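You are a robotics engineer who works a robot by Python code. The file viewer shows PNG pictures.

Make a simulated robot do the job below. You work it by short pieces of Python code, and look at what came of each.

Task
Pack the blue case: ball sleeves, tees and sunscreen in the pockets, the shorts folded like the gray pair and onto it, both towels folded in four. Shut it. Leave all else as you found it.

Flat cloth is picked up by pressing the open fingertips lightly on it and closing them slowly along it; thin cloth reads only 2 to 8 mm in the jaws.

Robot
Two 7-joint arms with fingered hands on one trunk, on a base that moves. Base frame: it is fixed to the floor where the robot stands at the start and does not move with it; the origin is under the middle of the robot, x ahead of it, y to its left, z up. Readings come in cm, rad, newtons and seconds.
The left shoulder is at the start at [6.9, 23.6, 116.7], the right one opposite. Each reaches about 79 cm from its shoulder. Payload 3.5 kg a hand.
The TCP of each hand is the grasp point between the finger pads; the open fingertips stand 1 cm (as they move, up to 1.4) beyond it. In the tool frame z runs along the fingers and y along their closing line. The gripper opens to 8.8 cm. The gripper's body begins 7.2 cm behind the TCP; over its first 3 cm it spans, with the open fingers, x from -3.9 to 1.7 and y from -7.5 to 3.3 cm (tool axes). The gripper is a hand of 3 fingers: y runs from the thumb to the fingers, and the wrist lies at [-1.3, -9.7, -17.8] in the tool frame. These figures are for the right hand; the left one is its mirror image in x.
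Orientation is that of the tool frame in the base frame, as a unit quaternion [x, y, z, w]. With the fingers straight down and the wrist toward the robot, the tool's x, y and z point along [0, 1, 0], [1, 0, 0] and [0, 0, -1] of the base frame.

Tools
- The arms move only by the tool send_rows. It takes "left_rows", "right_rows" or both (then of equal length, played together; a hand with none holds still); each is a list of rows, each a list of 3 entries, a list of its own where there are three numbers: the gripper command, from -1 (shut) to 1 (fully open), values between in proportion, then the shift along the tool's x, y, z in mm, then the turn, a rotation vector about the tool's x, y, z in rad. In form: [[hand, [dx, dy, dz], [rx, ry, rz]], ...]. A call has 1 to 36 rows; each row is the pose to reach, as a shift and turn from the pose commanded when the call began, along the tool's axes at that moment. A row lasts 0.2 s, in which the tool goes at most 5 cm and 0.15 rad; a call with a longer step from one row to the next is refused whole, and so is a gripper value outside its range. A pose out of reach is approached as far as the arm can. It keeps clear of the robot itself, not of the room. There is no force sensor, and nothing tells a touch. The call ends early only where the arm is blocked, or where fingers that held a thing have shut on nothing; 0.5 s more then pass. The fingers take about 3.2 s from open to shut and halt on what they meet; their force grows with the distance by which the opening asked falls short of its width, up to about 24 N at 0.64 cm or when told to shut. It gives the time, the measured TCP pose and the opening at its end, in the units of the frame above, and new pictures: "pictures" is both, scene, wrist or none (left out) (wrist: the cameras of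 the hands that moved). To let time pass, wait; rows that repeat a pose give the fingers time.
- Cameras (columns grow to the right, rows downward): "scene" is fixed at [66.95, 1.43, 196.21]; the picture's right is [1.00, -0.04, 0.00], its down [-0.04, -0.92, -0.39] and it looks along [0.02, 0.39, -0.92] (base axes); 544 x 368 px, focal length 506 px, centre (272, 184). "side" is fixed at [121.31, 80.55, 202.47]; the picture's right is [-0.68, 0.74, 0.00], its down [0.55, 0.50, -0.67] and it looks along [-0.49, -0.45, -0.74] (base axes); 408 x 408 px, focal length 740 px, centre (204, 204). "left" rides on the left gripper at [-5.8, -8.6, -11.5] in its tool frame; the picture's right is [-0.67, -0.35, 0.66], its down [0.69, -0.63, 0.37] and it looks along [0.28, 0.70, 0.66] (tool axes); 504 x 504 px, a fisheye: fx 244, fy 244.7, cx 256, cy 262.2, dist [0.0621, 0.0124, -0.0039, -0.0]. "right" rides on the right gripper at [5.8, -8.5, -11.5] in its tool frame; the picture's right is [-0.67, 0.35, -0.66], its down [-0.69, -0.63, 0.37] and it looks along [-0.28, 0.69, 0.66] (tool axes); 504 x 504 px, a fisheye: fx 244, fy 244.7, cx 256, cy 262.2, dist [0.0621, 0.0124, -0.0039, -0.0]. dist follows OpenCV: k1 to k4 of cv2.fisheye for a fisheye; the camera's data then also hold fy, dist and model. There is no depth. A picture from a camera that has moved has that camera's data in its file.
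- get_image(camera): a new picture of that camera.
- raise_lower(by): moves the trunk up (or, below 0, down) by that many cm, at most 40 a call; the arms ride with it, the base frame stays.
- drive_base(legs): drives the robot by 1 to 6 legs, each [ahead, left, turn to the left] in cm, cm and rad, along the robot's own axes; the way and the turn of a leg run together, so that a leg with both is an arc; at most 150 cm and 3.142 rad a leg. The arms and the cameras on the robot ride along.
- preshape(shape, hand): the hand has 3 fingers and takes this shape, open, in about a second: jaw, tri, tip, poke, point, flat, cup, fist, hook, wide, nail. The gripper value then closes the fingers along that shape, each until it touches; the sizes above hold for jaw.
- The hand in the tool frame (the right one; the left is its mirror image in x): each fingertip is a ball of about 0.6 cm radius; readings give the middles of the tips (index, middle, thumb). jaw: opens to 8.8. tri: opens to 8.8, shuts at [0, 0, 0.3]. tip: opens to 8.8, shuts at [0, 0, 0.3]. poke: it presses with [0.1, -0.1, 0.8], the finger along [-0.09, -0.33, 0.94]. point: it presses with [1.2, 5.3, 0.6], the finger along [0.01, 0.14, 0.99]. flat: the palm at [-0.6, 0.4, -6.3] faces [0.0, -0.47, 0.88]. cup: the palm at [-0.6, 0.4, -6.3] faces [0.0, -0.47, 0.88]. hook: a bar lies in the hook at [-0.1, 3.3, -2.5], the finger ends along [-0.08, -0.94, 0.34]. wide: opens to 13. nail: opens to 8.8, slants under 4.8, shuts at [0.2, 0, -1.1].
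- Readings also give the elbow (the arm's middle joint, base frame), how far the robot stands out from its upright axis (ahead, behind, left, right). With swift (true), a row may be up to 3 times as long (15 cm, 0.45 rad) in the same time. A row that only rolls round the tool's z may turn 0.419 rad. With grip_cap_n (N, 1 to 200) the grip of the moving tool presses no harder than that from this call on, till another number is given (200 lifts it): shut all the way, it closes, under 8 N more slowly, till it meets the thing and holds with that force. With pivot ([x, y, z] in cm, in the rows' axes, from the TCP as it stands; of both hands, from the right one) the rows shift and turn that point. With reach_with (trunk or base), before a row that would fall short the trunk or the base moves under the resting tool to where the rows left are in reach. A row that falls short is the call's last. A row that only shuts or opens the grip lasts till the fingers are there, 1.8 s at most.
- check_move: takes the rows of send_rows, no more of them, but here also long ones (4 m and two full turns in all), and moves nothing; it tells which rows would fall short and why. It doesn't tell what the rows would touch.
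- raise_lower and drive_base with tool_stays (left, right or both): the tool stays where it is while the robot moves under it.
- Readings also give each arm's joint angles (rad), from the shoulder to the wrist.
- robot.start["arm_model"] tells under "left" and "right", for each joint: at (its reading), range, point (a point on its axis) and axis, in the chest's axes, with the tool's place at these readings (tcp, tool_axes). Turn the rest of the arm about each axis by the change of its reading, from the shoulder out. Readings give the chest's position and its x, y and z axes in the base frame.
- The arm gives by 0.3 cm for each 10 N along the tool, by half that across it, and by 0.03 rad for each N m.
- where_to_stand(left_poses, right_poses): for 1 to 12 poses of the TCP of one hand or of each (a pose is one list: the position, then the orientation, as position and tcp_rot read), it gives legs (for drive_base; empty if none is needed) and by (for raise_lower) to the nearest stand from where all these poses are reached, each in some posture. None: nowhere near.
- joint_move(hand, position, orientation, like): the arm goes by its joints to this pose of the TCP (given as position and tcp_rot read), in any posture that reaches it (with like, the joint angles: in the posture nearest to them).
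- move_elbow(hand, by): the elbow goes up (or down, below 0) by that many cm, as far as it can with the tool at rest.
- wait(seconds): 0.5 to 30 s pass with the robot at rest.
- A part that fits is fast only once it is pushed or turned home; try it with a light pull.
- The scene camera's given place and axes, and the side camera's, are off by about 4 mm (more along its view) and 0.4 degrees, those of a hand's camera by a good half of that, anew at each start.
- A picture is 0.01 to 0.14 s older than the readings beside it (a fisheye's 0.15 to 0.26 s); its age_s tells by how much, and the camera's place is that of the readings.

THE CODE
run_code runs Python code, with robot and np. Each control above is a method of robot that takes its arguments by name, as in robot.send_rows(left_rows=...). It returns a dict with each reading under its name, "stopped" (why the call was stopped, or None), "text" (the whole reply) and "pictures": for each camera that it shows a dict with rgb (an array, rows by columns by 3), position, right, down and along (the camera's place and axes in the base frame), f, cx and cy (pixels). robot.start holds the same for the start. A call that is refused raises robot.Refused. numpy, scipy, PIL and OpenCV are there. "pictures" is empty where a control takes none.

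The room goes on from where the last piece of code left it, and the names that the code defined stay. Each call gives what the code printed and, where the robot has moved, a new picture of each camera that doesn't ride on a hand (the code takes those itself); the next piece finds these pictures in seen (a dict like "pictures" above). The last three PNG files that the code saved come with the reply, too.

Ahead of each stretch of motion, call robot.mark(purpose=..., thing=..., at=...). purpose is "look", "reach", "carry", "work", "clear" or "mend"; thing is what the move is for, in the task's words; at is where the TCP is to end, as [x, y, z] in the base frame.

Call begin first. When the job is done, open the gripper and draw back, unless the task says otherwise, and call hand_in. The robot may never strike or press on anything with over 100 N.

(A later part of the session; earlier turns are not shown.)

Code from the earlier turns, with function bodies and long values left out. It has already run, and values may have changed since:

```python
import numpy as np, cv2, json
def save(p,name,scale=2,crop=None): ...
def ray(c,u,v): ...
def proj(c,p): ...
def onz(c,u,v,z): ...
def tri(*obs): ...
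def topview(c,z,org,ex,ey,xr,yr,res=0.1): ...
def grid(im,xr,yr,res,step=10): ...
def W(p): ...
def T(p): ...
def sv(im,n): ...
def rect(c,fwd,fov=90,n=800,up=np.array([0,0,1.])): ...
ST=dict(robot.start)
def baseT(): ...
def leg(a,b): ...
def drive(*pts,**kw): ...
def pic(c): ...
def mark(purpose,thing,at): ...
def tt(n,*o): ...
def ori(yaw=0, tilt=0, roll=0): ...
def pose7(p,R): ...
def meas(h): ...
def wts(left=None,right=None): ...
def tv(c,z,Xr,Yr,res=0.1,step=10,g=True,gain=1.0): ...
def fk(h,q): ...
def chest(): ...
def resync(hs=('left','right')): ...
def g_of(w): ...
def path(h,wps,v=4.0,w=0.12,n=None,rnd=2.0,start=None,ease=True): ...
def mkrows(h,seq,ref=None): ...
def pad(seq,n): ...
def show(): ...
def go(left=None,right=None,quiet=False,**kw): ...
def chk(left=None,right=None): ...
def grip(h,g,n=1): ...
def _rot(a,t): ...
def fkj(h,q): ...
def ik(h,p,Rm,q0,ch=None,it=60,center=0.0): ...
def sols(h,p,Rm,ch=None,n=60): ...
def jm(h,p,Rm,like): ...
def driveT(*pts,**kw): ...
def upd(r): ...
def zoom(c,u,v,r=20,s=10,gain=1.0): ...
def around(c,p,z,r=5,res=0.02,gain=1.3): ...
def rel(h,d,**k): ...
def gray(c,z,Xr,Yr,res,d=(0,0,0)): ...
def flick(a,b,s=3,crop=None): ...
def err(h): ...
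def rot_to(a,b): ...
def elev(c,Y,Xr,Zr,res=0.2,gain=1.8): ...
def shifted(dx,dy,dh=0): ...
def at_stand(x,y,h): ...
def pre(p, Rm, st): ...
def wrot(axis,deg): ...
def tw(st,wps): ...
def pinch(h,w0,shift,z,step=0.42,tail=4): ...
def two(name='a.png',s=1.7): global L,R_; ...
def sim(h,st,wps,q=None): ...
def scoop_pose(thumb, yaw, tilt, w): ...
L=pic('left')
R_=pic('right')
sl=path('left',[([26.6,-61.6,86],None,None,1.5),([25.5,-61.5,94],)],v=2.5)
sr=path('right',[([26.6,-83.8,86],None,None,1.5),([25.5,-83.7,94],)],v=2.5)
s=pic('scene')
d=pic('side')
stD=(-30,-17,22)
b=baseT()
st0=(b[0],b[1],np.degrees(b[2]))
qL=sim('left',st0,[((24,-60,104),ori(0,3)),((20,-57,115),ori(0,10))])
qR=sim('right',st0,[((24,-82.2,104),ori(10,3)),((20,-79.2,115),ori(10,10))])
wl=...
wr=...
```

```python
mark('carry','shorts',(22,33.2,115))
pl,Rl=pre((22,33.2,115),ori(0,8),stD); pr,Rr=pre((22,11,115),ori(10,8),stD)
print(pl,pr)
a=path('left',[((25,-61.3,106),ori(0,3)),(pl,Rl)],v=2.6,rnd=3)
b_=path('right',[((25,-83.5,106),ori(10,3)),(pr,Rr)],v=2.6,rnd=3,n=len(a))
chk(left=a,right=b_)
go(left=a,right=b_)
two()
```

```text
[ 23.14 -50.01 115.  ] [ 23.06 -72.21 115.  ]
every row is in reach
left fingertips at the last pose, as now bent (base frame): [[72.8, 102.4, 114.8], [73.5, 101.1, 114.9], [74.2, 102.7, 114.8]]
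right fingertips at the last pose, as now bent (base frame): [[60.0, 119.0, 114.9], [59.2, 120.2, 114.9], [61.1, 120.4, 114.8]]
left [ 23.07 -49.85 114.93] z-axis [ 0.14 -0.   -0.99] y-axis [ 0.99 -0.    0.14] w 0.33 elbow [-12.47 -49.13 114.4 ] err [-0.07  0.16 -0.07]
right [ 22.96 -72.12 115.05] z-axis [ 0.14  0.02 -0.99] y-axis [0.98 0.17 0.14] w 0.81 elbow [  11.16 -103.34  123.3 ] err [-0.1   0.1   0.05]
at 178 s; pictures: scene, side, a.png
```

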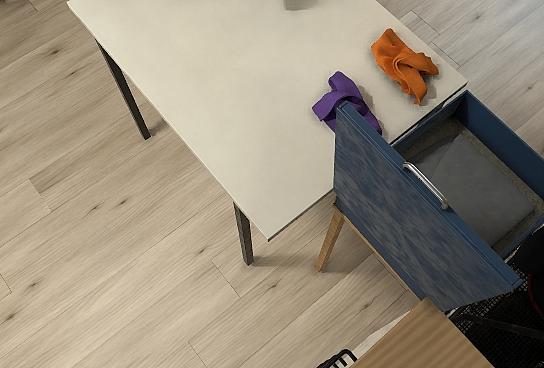

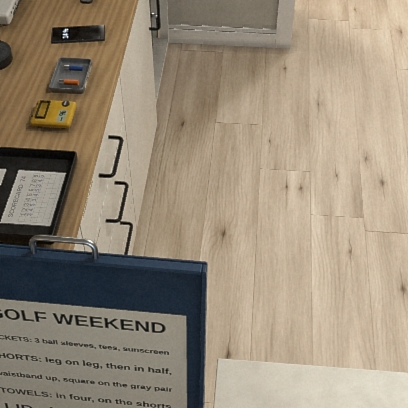

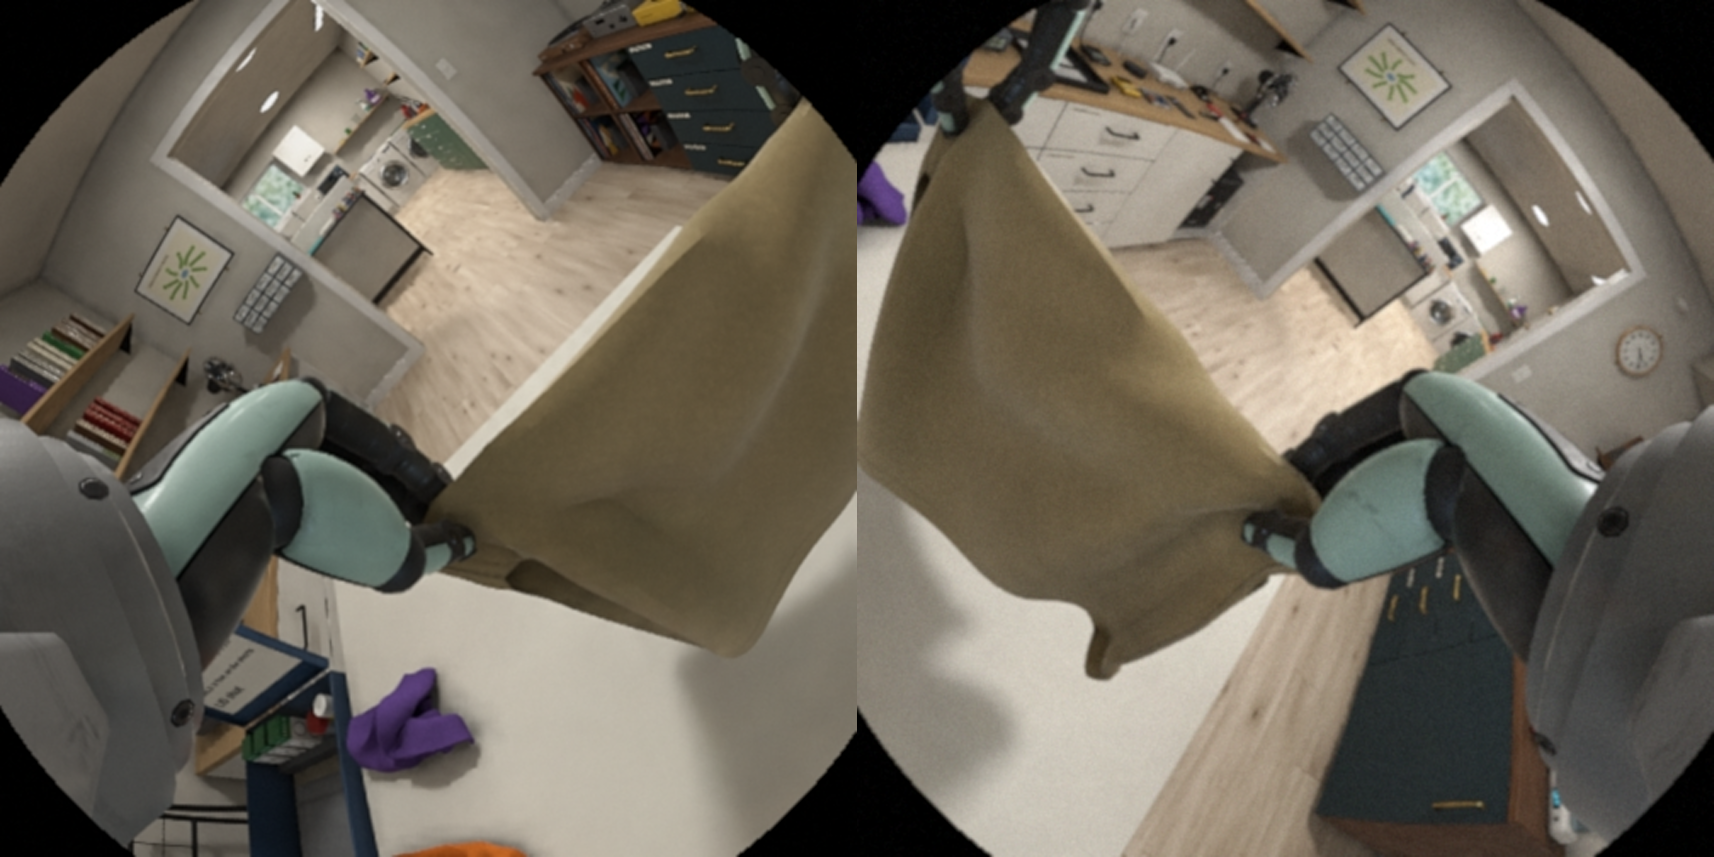

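```python
P27=dict(L=L,R=R_)
def onX(c,u,v,X):
    o,d=ray(c,u,v) if isinstance(ray(c,u,v),tuple) else (c['position'],ray(c,u,v))
    o=T(np.array(o,float));d=T(np.array(c['position'],float)+d)-T(np.array(c['position'],float))
    return o+d*(X-o[0])/d[0]
for X in (17,20,23,26):
    print(X,onX(L,740/1.7,655/1.7,X),onX(R_,(860-857)/1.7,465/1.7,X),onX(R_,(1100-857)/1.7,677/1.7,X),onX(R_,(1010-857)/1.7,595/1.7,X))
```

```text
17 [ 17.   -53.46  90.4 ] [ 17.   -54.03  93.47] [ 17.   -72.71 107.14] [ 17.   -67.73 105.83]
20 [ 20.   -51.78  64.48] [ 20.   -45.48  74.14] [ 20.   -75.54  96.13] [ 20.   -67.53  94.02]
23 [ 23.   -50.11  38.57] [ 23.   -36.93  54.81] [ 23.   -78.37  85.12] [ 23.   -67.33  82.22]
26 [ 26.   -48.44  12.66] [ 26.   -28.38  35.48] [ 26.   -81.19  74.11] [ 26.   -67.12  70.41]
at 178 s; pictures: none, as the robot has not moved
```

```python
mark('carry','shorts',(22,33.2,115))
r=driveT(stD)
print(r['stopped'],baseT());show()
two()
s=pic('scene');save(s,'s.png',3,(300,40,544,300))
```

```text
base [-29.67 -18.27] 21.7
None [-29.67 -18.27   0.38]
left [ 22.35  32.05 115.  ] z-axis [ 0.14  0.   -0.99] y-axis [ 0.99 -0.    0.14] w 0.31 elbow [-13.14  32.86 114.4 ] err [0. 0. 0.]
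right [ 22.26   9.82 115.07] z-axis [ 0.14  0.03 -0.99] y-axis [0.98 0.17 0.14] w 0.81 elbow [ 10.49 -21.36 123.3 ] err [0. 0. 0.]
at 184 s; pictures: scene, side, a.png, s.png
```

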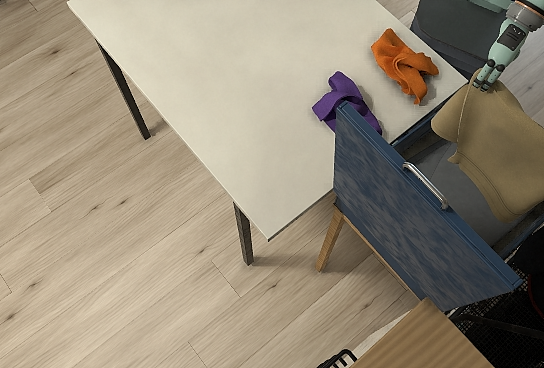

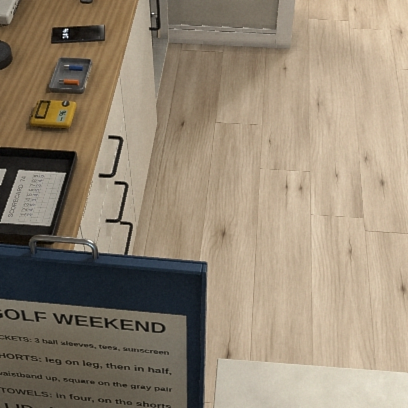

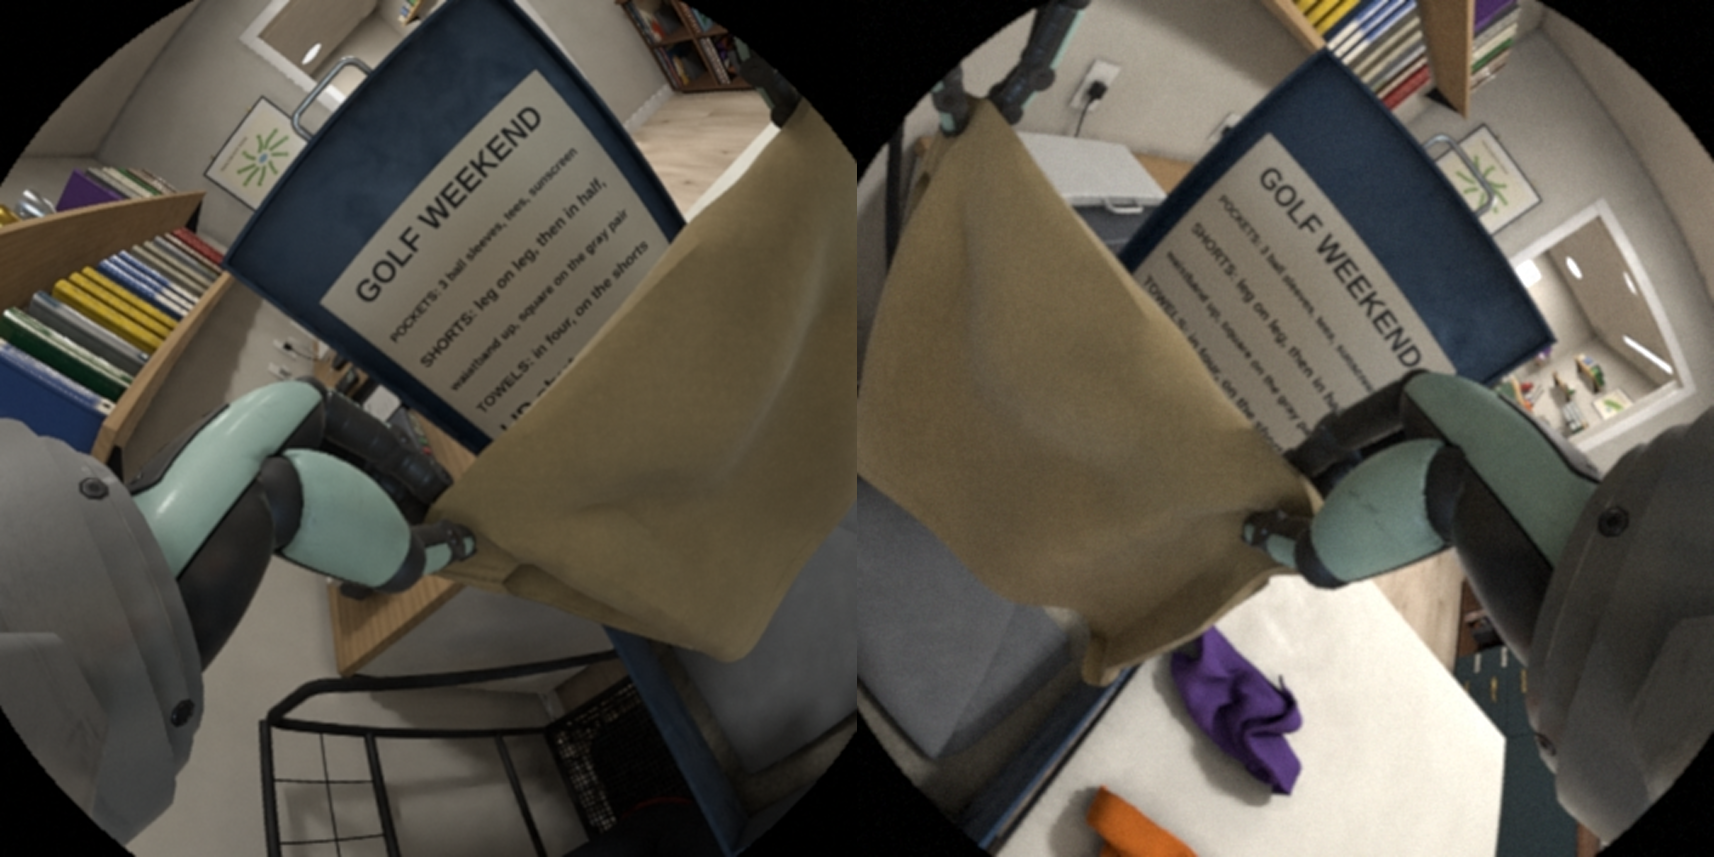

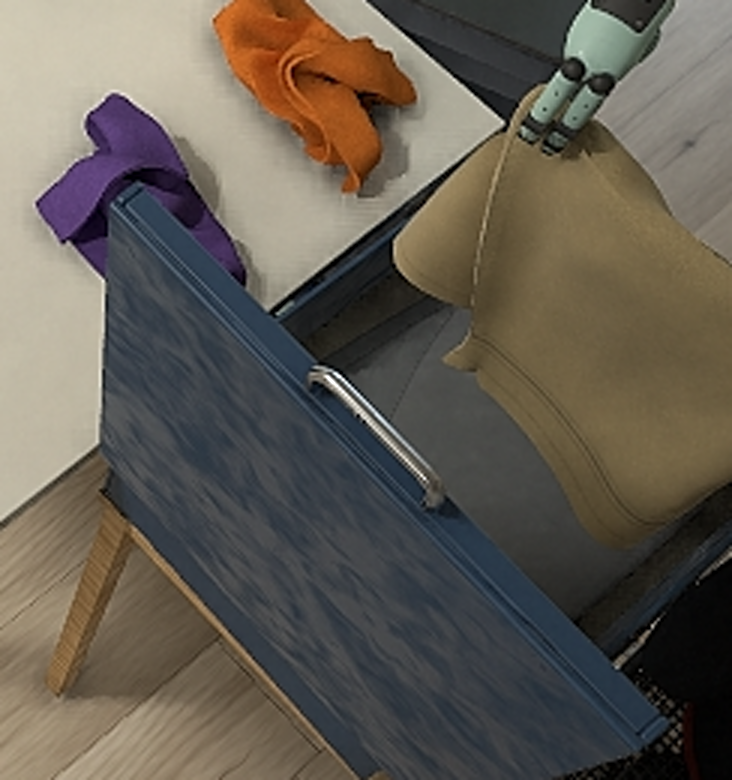

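```python
P28=dict(L=L,R=R_,S=s,D=pic('side'))
k=1/1.7
def RR(u,v): return (R_,(u-857)*k,v*k)
def LL(u,v): return (L,u*k,v*k)
def SS(u,v): return (s,300+u/3,40+v/3)
tt('lid TL',LL(224,265),RR(1327,50))
tt('lid TR',LL(490,-8),RR(1556,345))
tt('paper TL',LL(320,304),RR(1270,133))
tt('leg right corner',RR(1100,678),SS(395,252))
tt('leg left',LL(740,657),RR(858,470))
a=tv(R_,75,(0,46),(-2,40),0.06,5,gain=1.5);b_=tv(L,75,(0,46),(-2,40),0.06,5,gain=1.5)
sv(np.hstack([b_,a]),'a.png')
for z in (88,90,92): print(z,T(onz(s,300+445/3,40+358/3,z)),T(onz(s,300+610/3,40+547/3,z)),T(onz(s,300+520/3,40+435/3,z)))
```

```text
lid TL [ 57.75  38.87 127.95] [0.25, 0.25]
lid TR [ 58.27  -0.63 127.15] [1.03, 1.03]
paper TL [ 56.88  36.17 117.31] [0.26, 0.26]
leg right corner [21.19  4.37 88.84] [0.23, 0.23]
leg left [16.14 28.66 91.44] [0.12, 0.12]
88 [24.53 13.1  88.  ] [26.58 31.72 88.  ] [24.93 21.3  88.  ]
90 [25.73 13.34 90.  ] [27.75 31.63 90.  ] [26.12 21.4  90.  ]
92 [26.93 13.59 92.  ] [28.91 31.53 92.  ] [27.32 21.49 92.  ]
at 184 s; pictures: a.png
```

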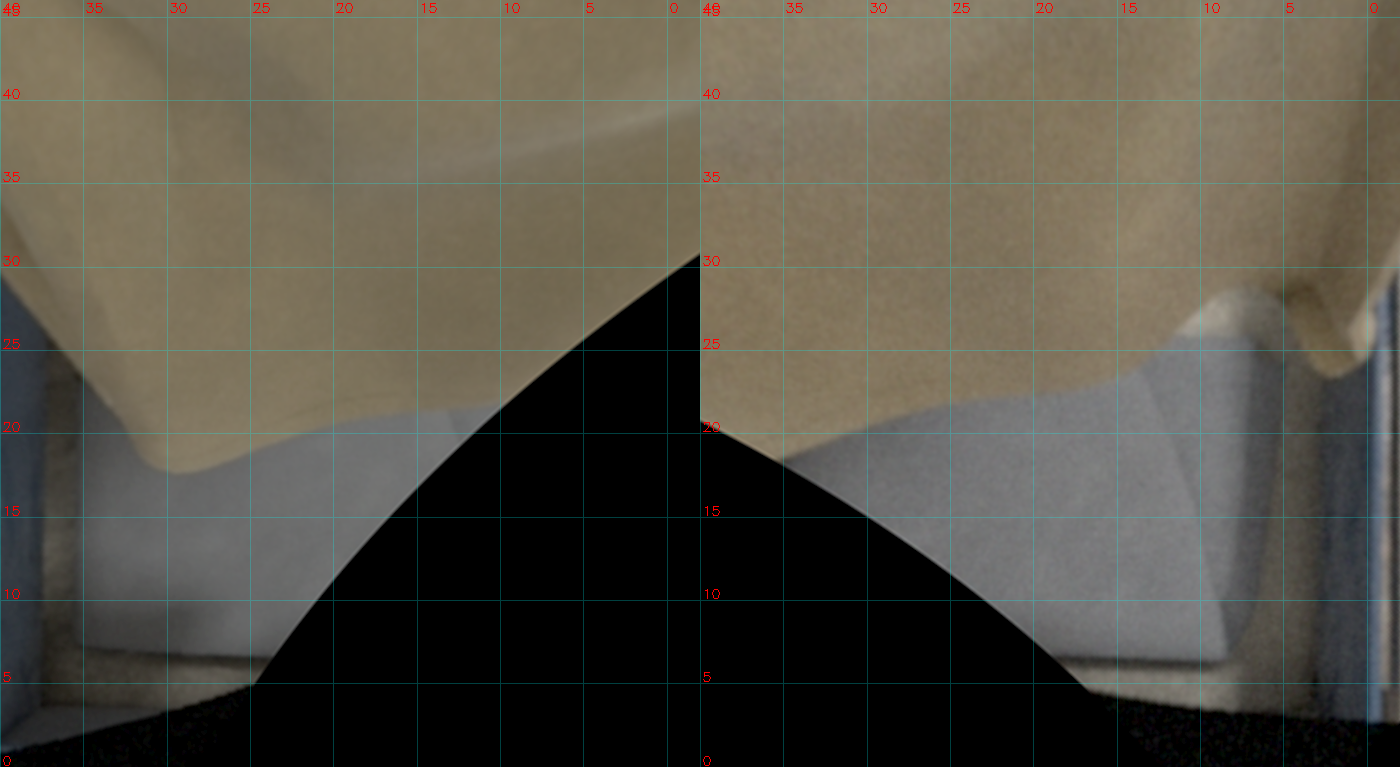

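```python
prof=[(30,109.5,12),(35.5,103,16),(35.5,99.5,16),(30,96.8,12),(22,90.5,8)]
wl=[((x,33.1,z),ori(0,t)) for x,z,t in prof]
wr=[((x,10.9,z),ori(10,t)) for x,z,t in prof]
a=path('left',wl,v=2.2,rnd=1.5);b_=path('right',wr,v=2.2,rnd=1.5,n=len(a))
print(len(a));r=chk(left=a,right=b_)
b=baseT();stn=(b[0],b[1],np.degrees(b[2]))
sim('left',stn,wl);sim('right',stn,wr)
```

```text
19
every row is in reach
left fingertips at the last pose, as now bent (base frame): [[124.0, 36.9, 90.3], [124.7, 35.5, 90.2], [125.4, 37.2, 90.2]]
right fingertips at the last pose, as now bent (base frame): [[111.0, 53.3, 90.3], [110.2, 54.5, 90.3], [112.1, 54.6, 90.2]]
l [ 30.   33.1 109.5] [ 1.79  0.95 -0.73  0.92  1.77 -1.48  0.38] 0.0 elbow [ -8.08  30.31 111.13]
l [ 35.5  33.1 103. ] [ 1.72  0.79 -0.71  0.74  1.63 -1.21  0.18] 0.0 elbow [ -5.06  27.88 107.97]
l [35.5 33.1 99.5] [ 1.64  0.8  -0.71  0.81  1.6  -1.15  0.19] 0.0 elbow [ -5.66  28.65 105.75]
l [30.  33.1 96.8] [ 1.48  0.98 -0.71  1.16  1.62 -1.23  0.39] 0.0 elbow [-10.57  32.78 103.67]
l [22.  33.1 90.5] [ 1.23  1.19 -0.69  1.53  1.6  -1.17  0.52] 0.0 elbow [-18.24  36.41 101.47]
r [ 30.   10.9 109.5] [ 2.23  0.41 -1.29  1.02  1.67 -1.87  1.87] 0.0 elbow [ 13.24 -20.25 118.03]
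r [ 35.5  10.9 103. ] [ 2.09  0.4  -1.34  0.99  1.42 -1.66  1.8 ] 0.0 elbow [ 15.04 -20.52 113.74]
r [35.5 10.9 99.5] [ 2.03  0.41 -1.36  1.04  1.37 -1.64  1.85] 0.0 elbow [ 15.67 -20.84 111.98]
r [30.  10.9 96.8] [ 2.01  0.42 -1.36  1.24  1.47 -1.79  2.05] 0.0 elbow [ 16.05 -21.34 111.48]
r [22.  10.9 90.5] [ 1.97  0.38 -1.43  1.46  1.56 -1.91  2.36] 0.0 elbow [ 15.86 -20.48 109.77]
at 184 s; pictures: scene, side
```

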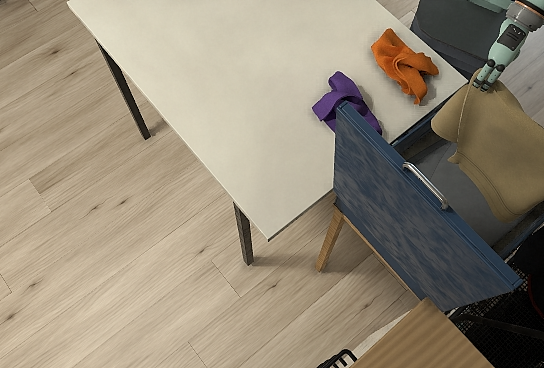

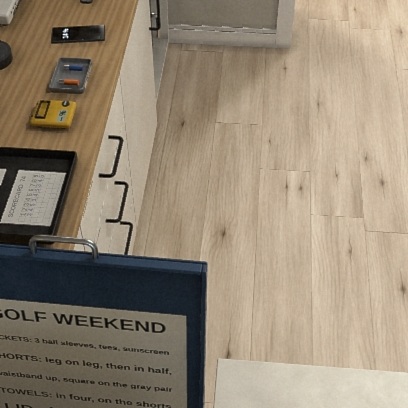

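```python
mark('carry','shorts',(35,33.1,100))
prof=[(29.5,109.5,11),(35,103,14),(35,100,14)]
wl=[((x,33.1,z),ori(0,t)) for x,z,t in prof]
wr=[((x,10.9,z),ori(10,t)) for x,z,t in prof]
a=path('left',wl,v=2.2,rnd=1.5);b_=path('right',wr,v=2.2,rnd=1.5,n=len(a))
go(left=a,right=b_)
two()
a=tv(R_,75.5,(0,46),(-2,40),0.06,5,gain=1.5);b_=tv(L,75.5,(0,46),(-2,40),0.06,5,gain=1.5)
sv(np.hstack([b_,a]),'b.png')
```

```text
left [35.02 33.15 99.92] z-axis [ 0.24 -0.   -0.97] y-axis [ 0.97 -0.    0.24] w 0.31 elbow [ -6.16  28.82 106.7 ] err [ 0.02  0.05 -0.08]
right [34.97 11.03 99.91] z-axis [ 0.24  0.04 -0.97] y-axis [0.96 0.17 0.24] w 0.79 elbow [ 15.21 -20.93 113.1 ] err [-0.03  0.13 -0.09]
at 188 s; pictures: scene, side, a.png, b.png
```

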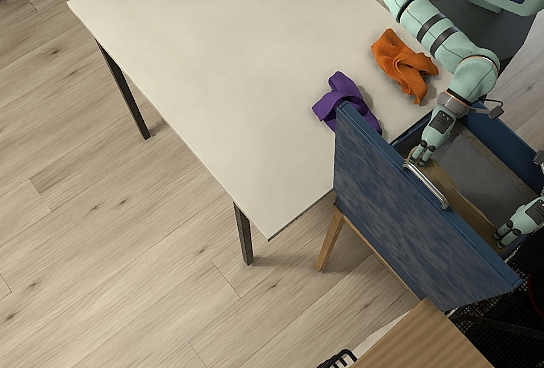

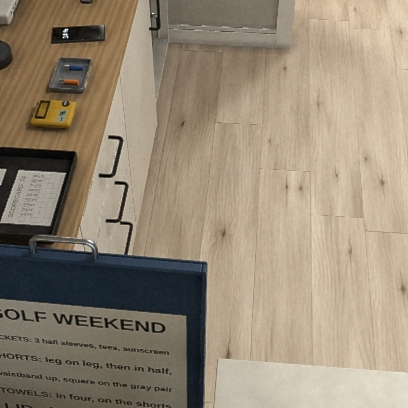

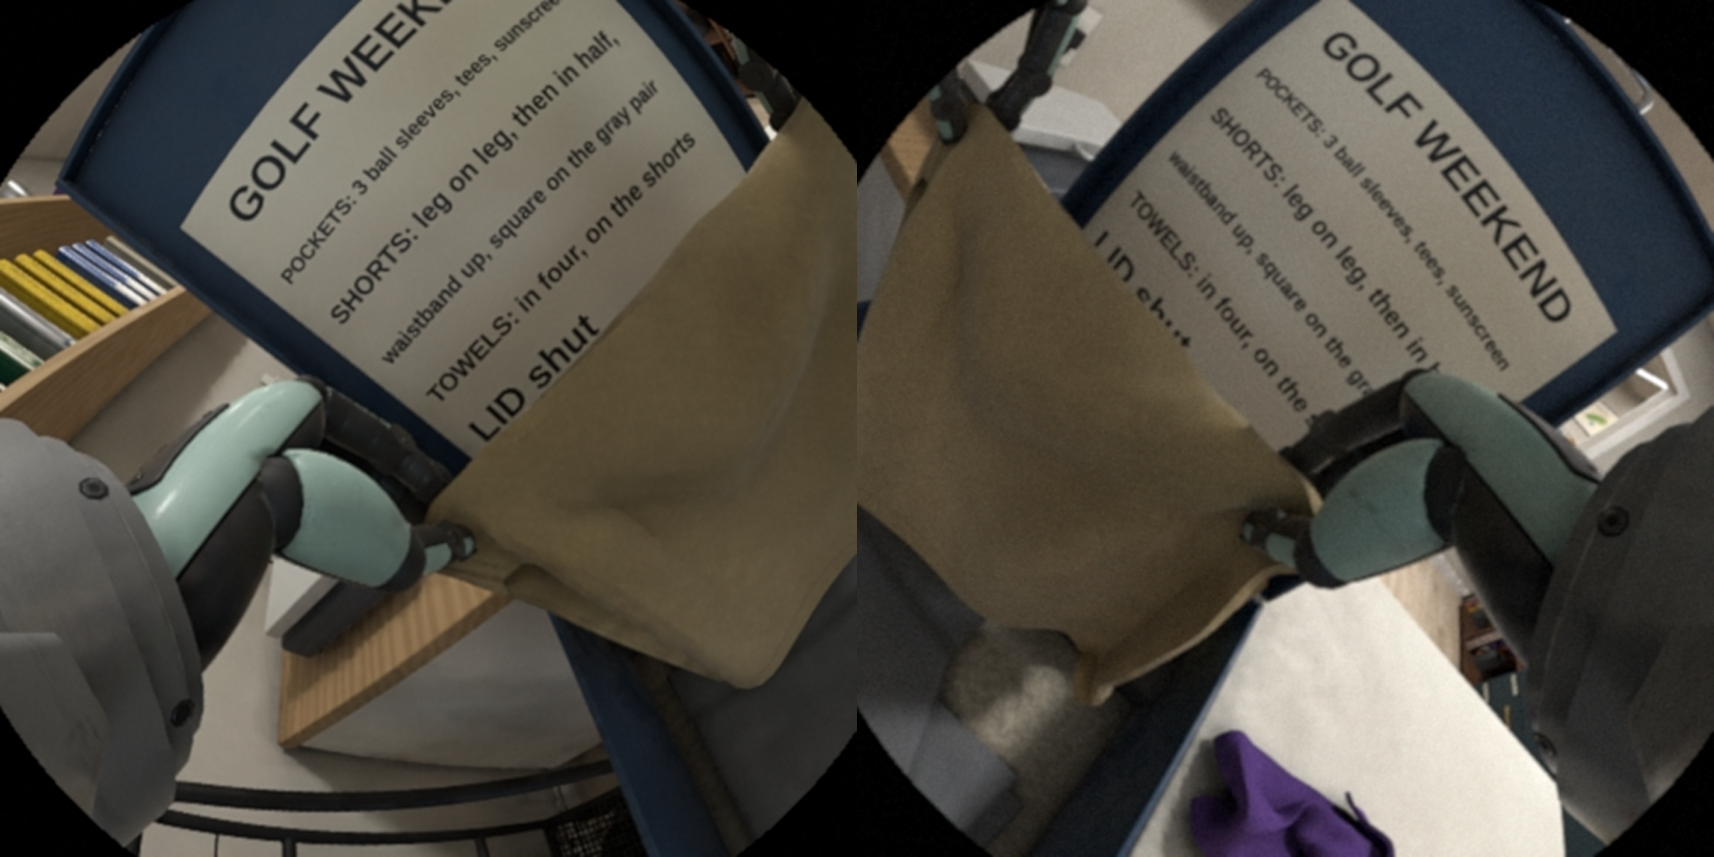

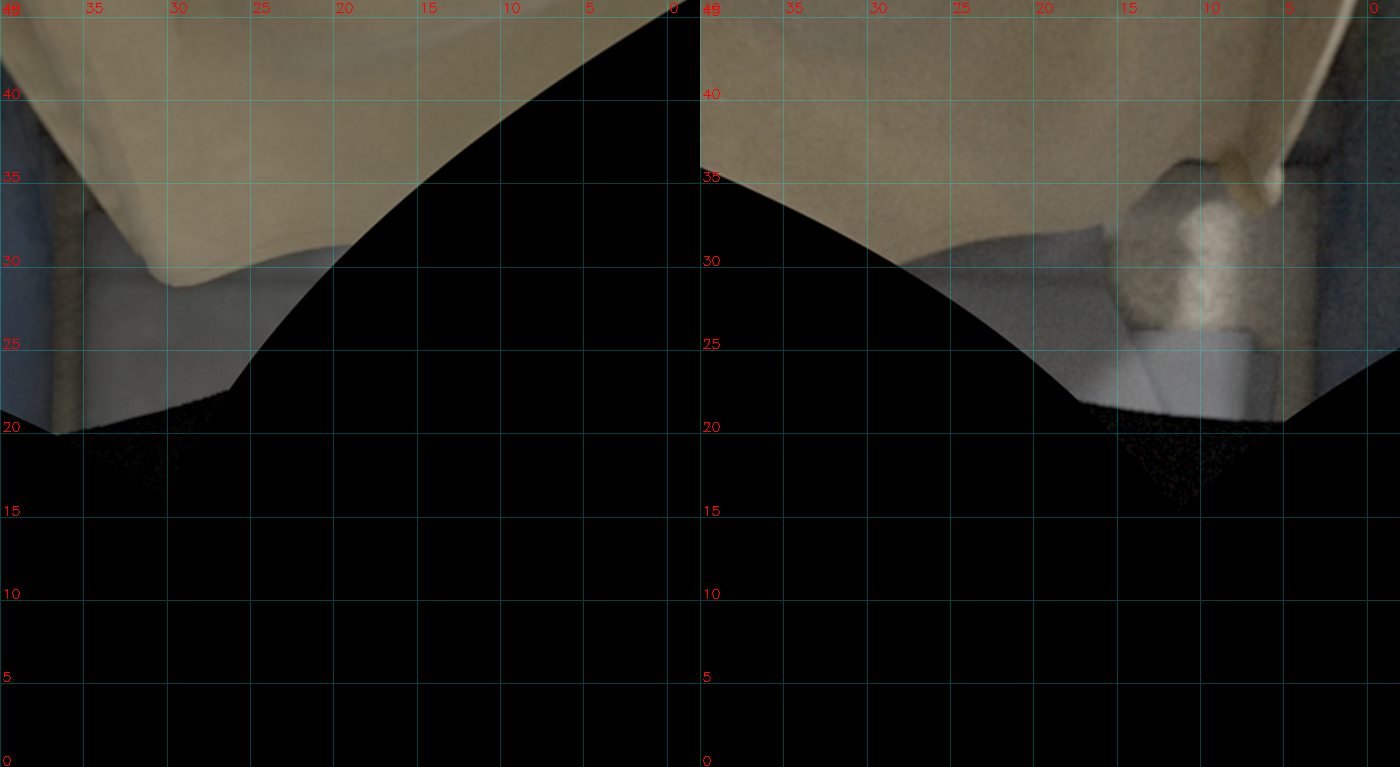

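```python
P29=dict(L=L,R=R_)
mark('carry','shorts',(8.6,33.1,79.6))
prof=[(33,98.3,14),(28,96,13),(21,90.5,10),(13,83.8,6),(8.6,79.6,2)]
wl=[((x,33.1,z),ori(0,t)) for x,z,t in prof]
wr=[((x,10.9,z),ori(10,t)) for x,z,t in prof]
a=path('left',wl,v=1.8,rnd=1.5);b_=path('right',wr,v=1.8,rnd=1.5,n=len(a))
chk(left=a,right=b_)
go(left=a,right=b_)
two()
s=pic('scene')
a=tv(R_,76.5,(0,46),(-2,40),0.07,5,gain=1.5);b_=tv(L,76.5,(0,46),(-2,40),0.07,5,gain=1.5);c_=tv(s,76.5,(0,46),(-2,40),0.07,5,gain=1.5)
sv(np.hstack([b_,c_,a]),'b.png')
```

```text
every row is in reach
left fingertips at the last pose, as now bent (base frame): [[134.7, 45.0, 79.3], [135.4, 43.6, 79.2], [136.1, 45.3, 79.3]]
right fingertips at the last pose, as now bent (base frame): [[121.8, 61.3, 79.1], [120.9, 62.6, 79.3], [122.8, 62.7, 79.4]]
left [ 8.66 33.17 79.53] z-axis [ 0.03 -0.   -1.  ] y-axis [1.   0.   0.03] w 0.29 elbow [-29.71  38.15 103.5 ] err [ 0.06  0.07 -0.07]
right [ 8.66 10.96 79.53] z-axis [ 0.04  0.01 -1.  ] y-axis [0.98 0.17 0.04] w 0.77 elbow [ 12.34 -15.61 106.9 ] err [ 0.06  0.06 -0.07]
at 193 s; pictures: scene, side, a.png, b.png
```

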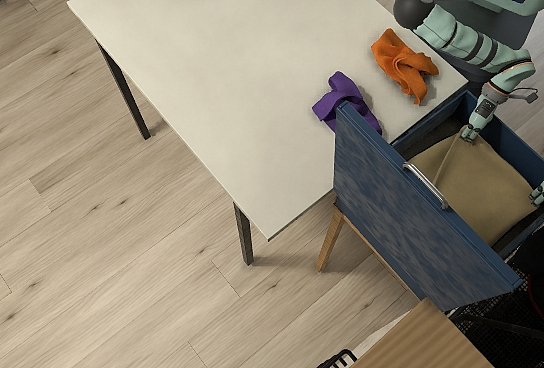

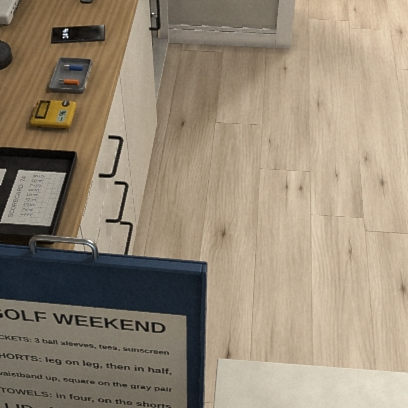

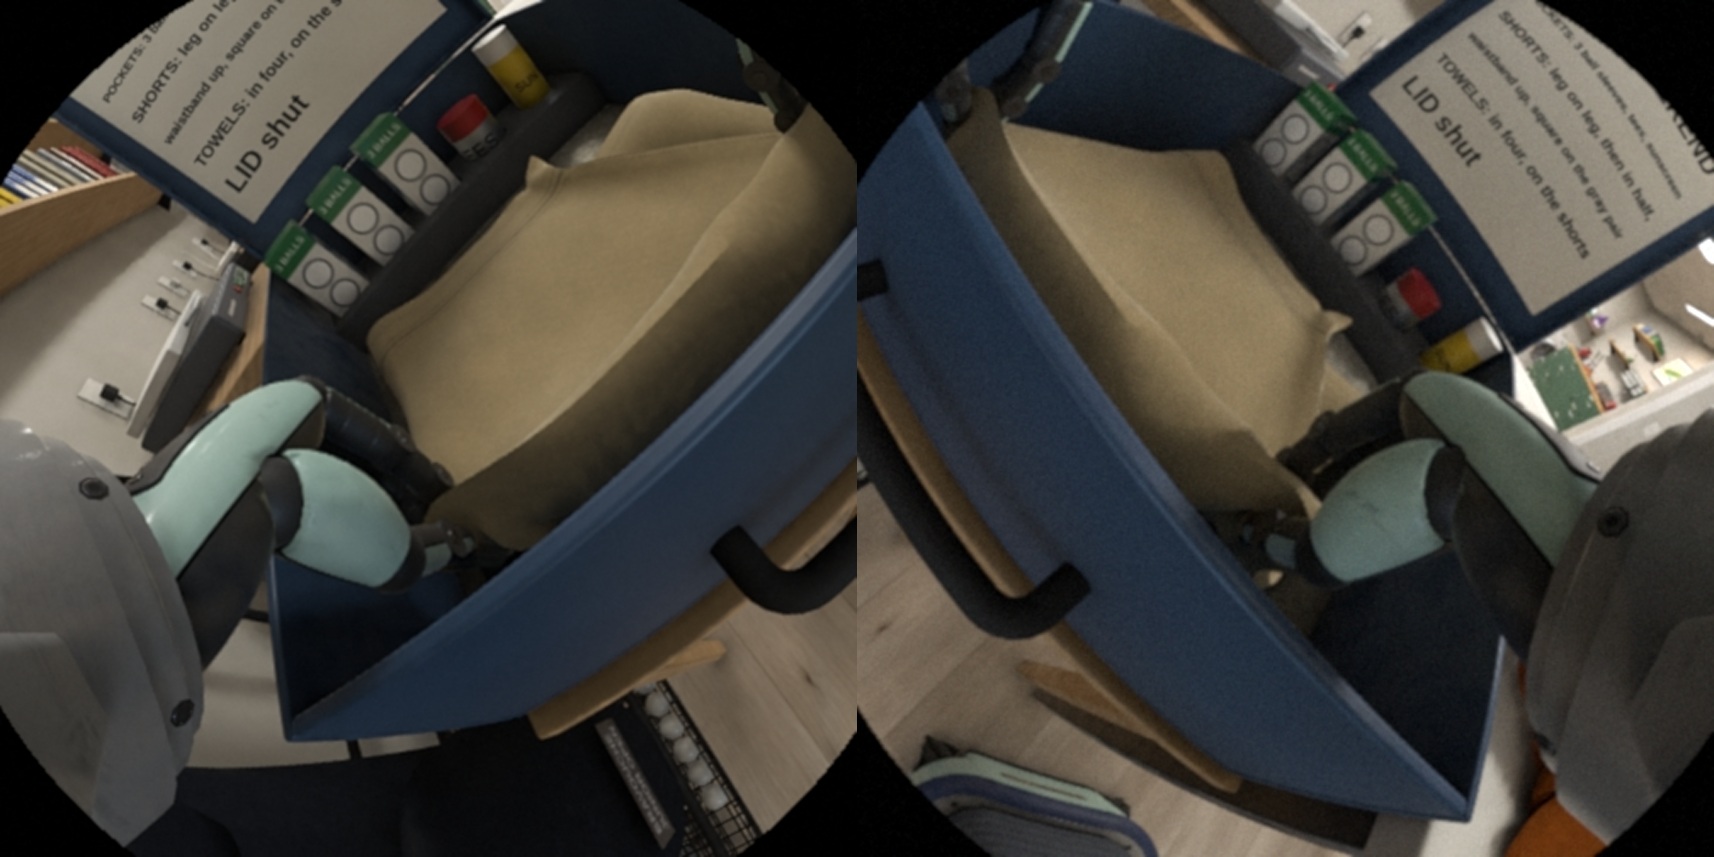

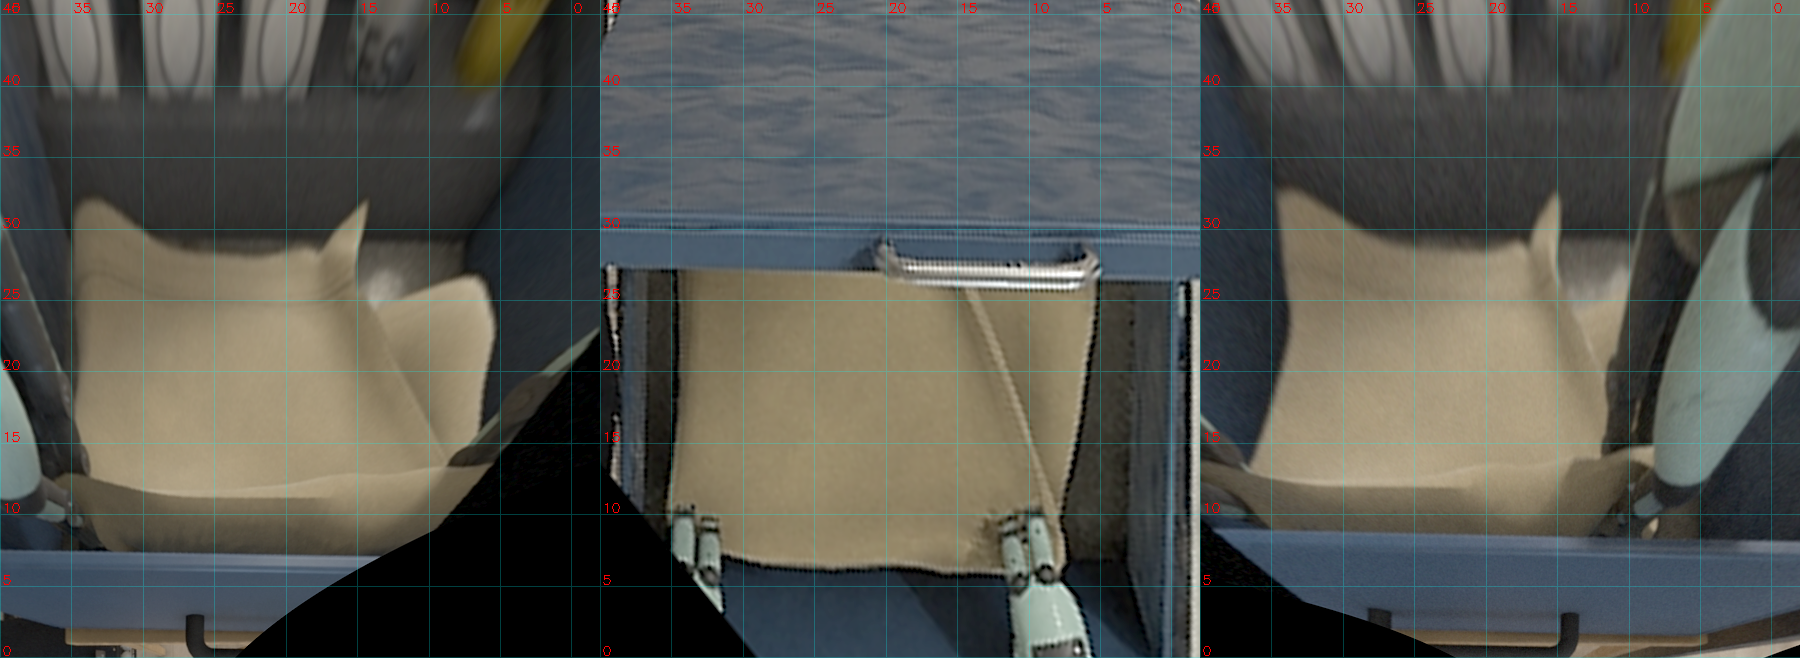

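```python
P30=dict(L=L,R=R_,S=s)
tt('waist L',LL(371,333),RR(1223,152))
tt('waist R tip',LL(533,156),RR(1354,322))
tt('waist R base',LL(559,169),RR(1333,340))
tt('waist mid-ish',LL(523,187),RR(1322,310))
sv(np.hstack([zoom(L,480/1.7,230/1.7,110,4,gain=1.4),zoom(R_,(1280-857)/1.7,260/1.7,110,4,gain=1.4)]),'a.png')
```

```text
waist L [32.65 34.3  76.32] [0.38, 0.38]
waist R tip [30.47 14.84 77.15] [0.14, 0.14]
waist R base [28.14 14.7  75.89] [0.06, 0.06]
waist mid-ish [30.12 17.17 75.85] [0.04, 0.04]
at 193 s; pictures: a.png
```

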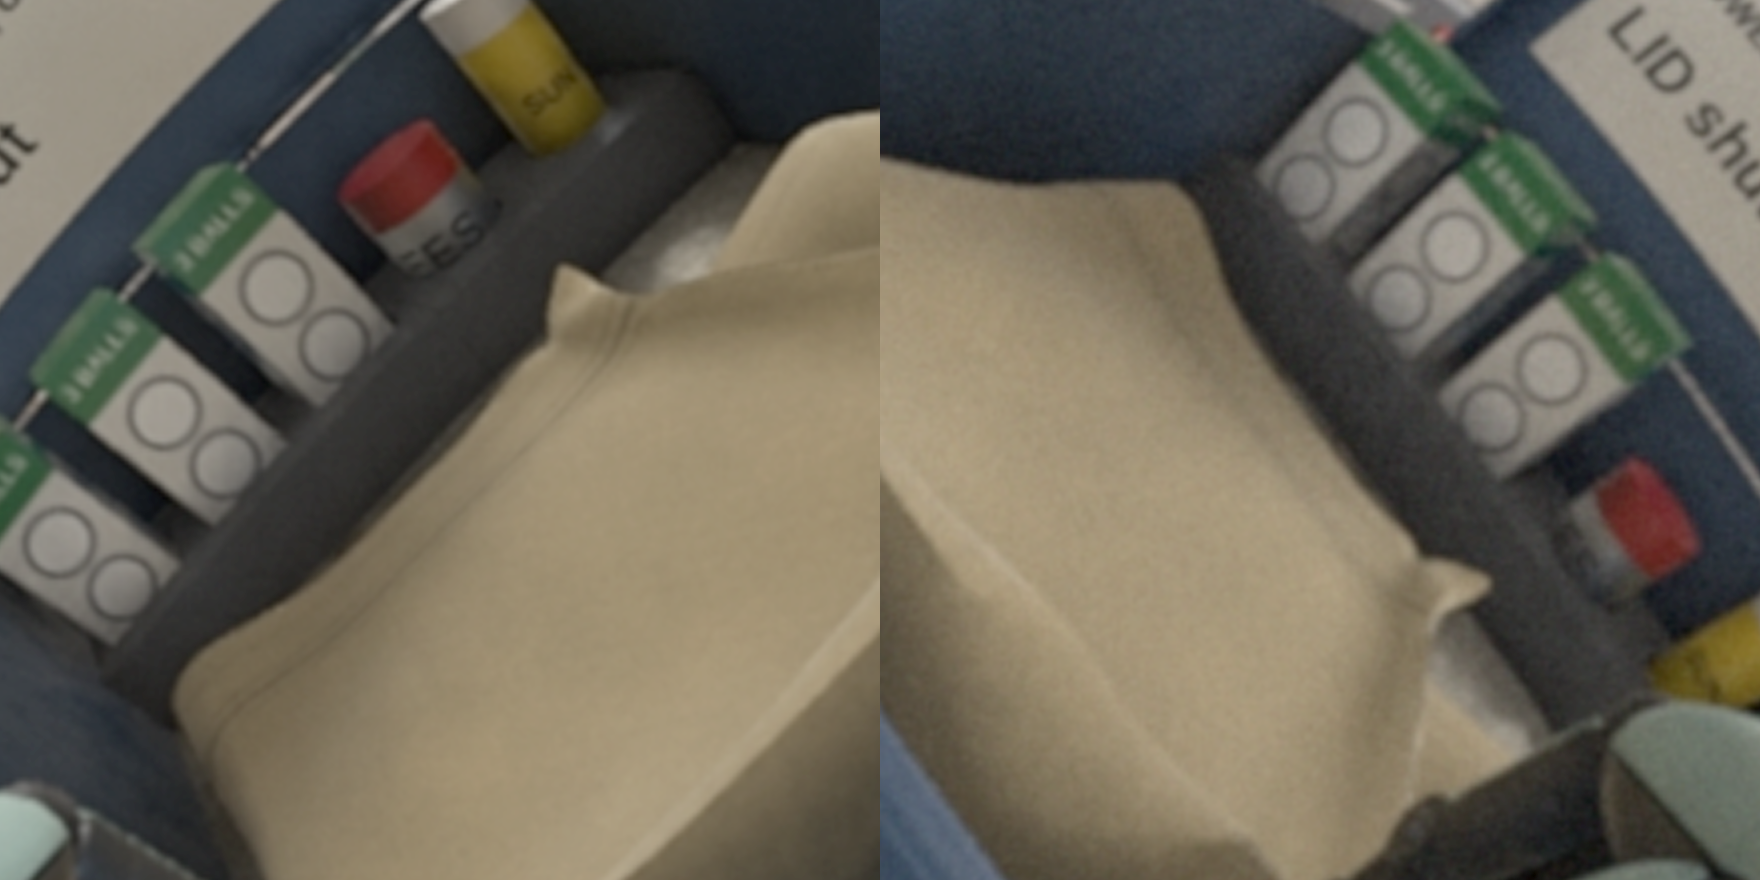

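```python
mark('clear','shorts',(12,30,100))
def rl(y,yaw,yend,n=None):
    s1=[(g_of(1.8),np.array([8.7,y,79.3]),ori(yaw,2)),(g_of(2.6),np.array([8.9,y,79.3]),ori(yaw,2)),(g_of(3.2),np.array([9.0,y,79.4]),ori(yaw,2)),(g_of(3.2),np.array([9.0,y,79.6]),ori(yaw,2)),(g_of(3.2),np.array([9.0,y,80.0]),ori(yaw,2))]
    return s1+path('left',[((9.1,y,86),None,g_of(3.4),2.2),((12,yend,100),ori(yaw,0),g_of(6))],v=3.5,start=(s1[-1][1],s1[-1][2],s1[-1][0]),n=9)
go(left=rl(33.1,0,29),right=rl(10.9,10,4))
two()
s=pic('scene')
a=tv(R_,76,(0,46),(-2,40),0.07,5,gain=1.5);b_=tv(L,76,(0,46),(-2,40),0.07,5,gain=1.5);c_=tv(s,76,(0,46),(-2,40),0.07,5,gain=1.5)
sv(np.hstack([b_,c_,a]),'b.png')
```

```text
left [12.05 29.11 99.91] z-axis [-0.  0. -1.] y-axis [ 1.  0. -0.] w 5.94 elbow [-24.35  37.6  109.6 ] err [ 0.05  0.11 -0.09]
right [12.12  4.14 99.89] z-axis [ 0.01 -0.   -1.  ] y-axis [0.98 0.18 0.01] w 5.94 elbow [ 14.15 -25.14 120.6 ] err [ 0.12  0.14 -0.11]
at 196 s; pictures: scene, side, a.png, b.png
```

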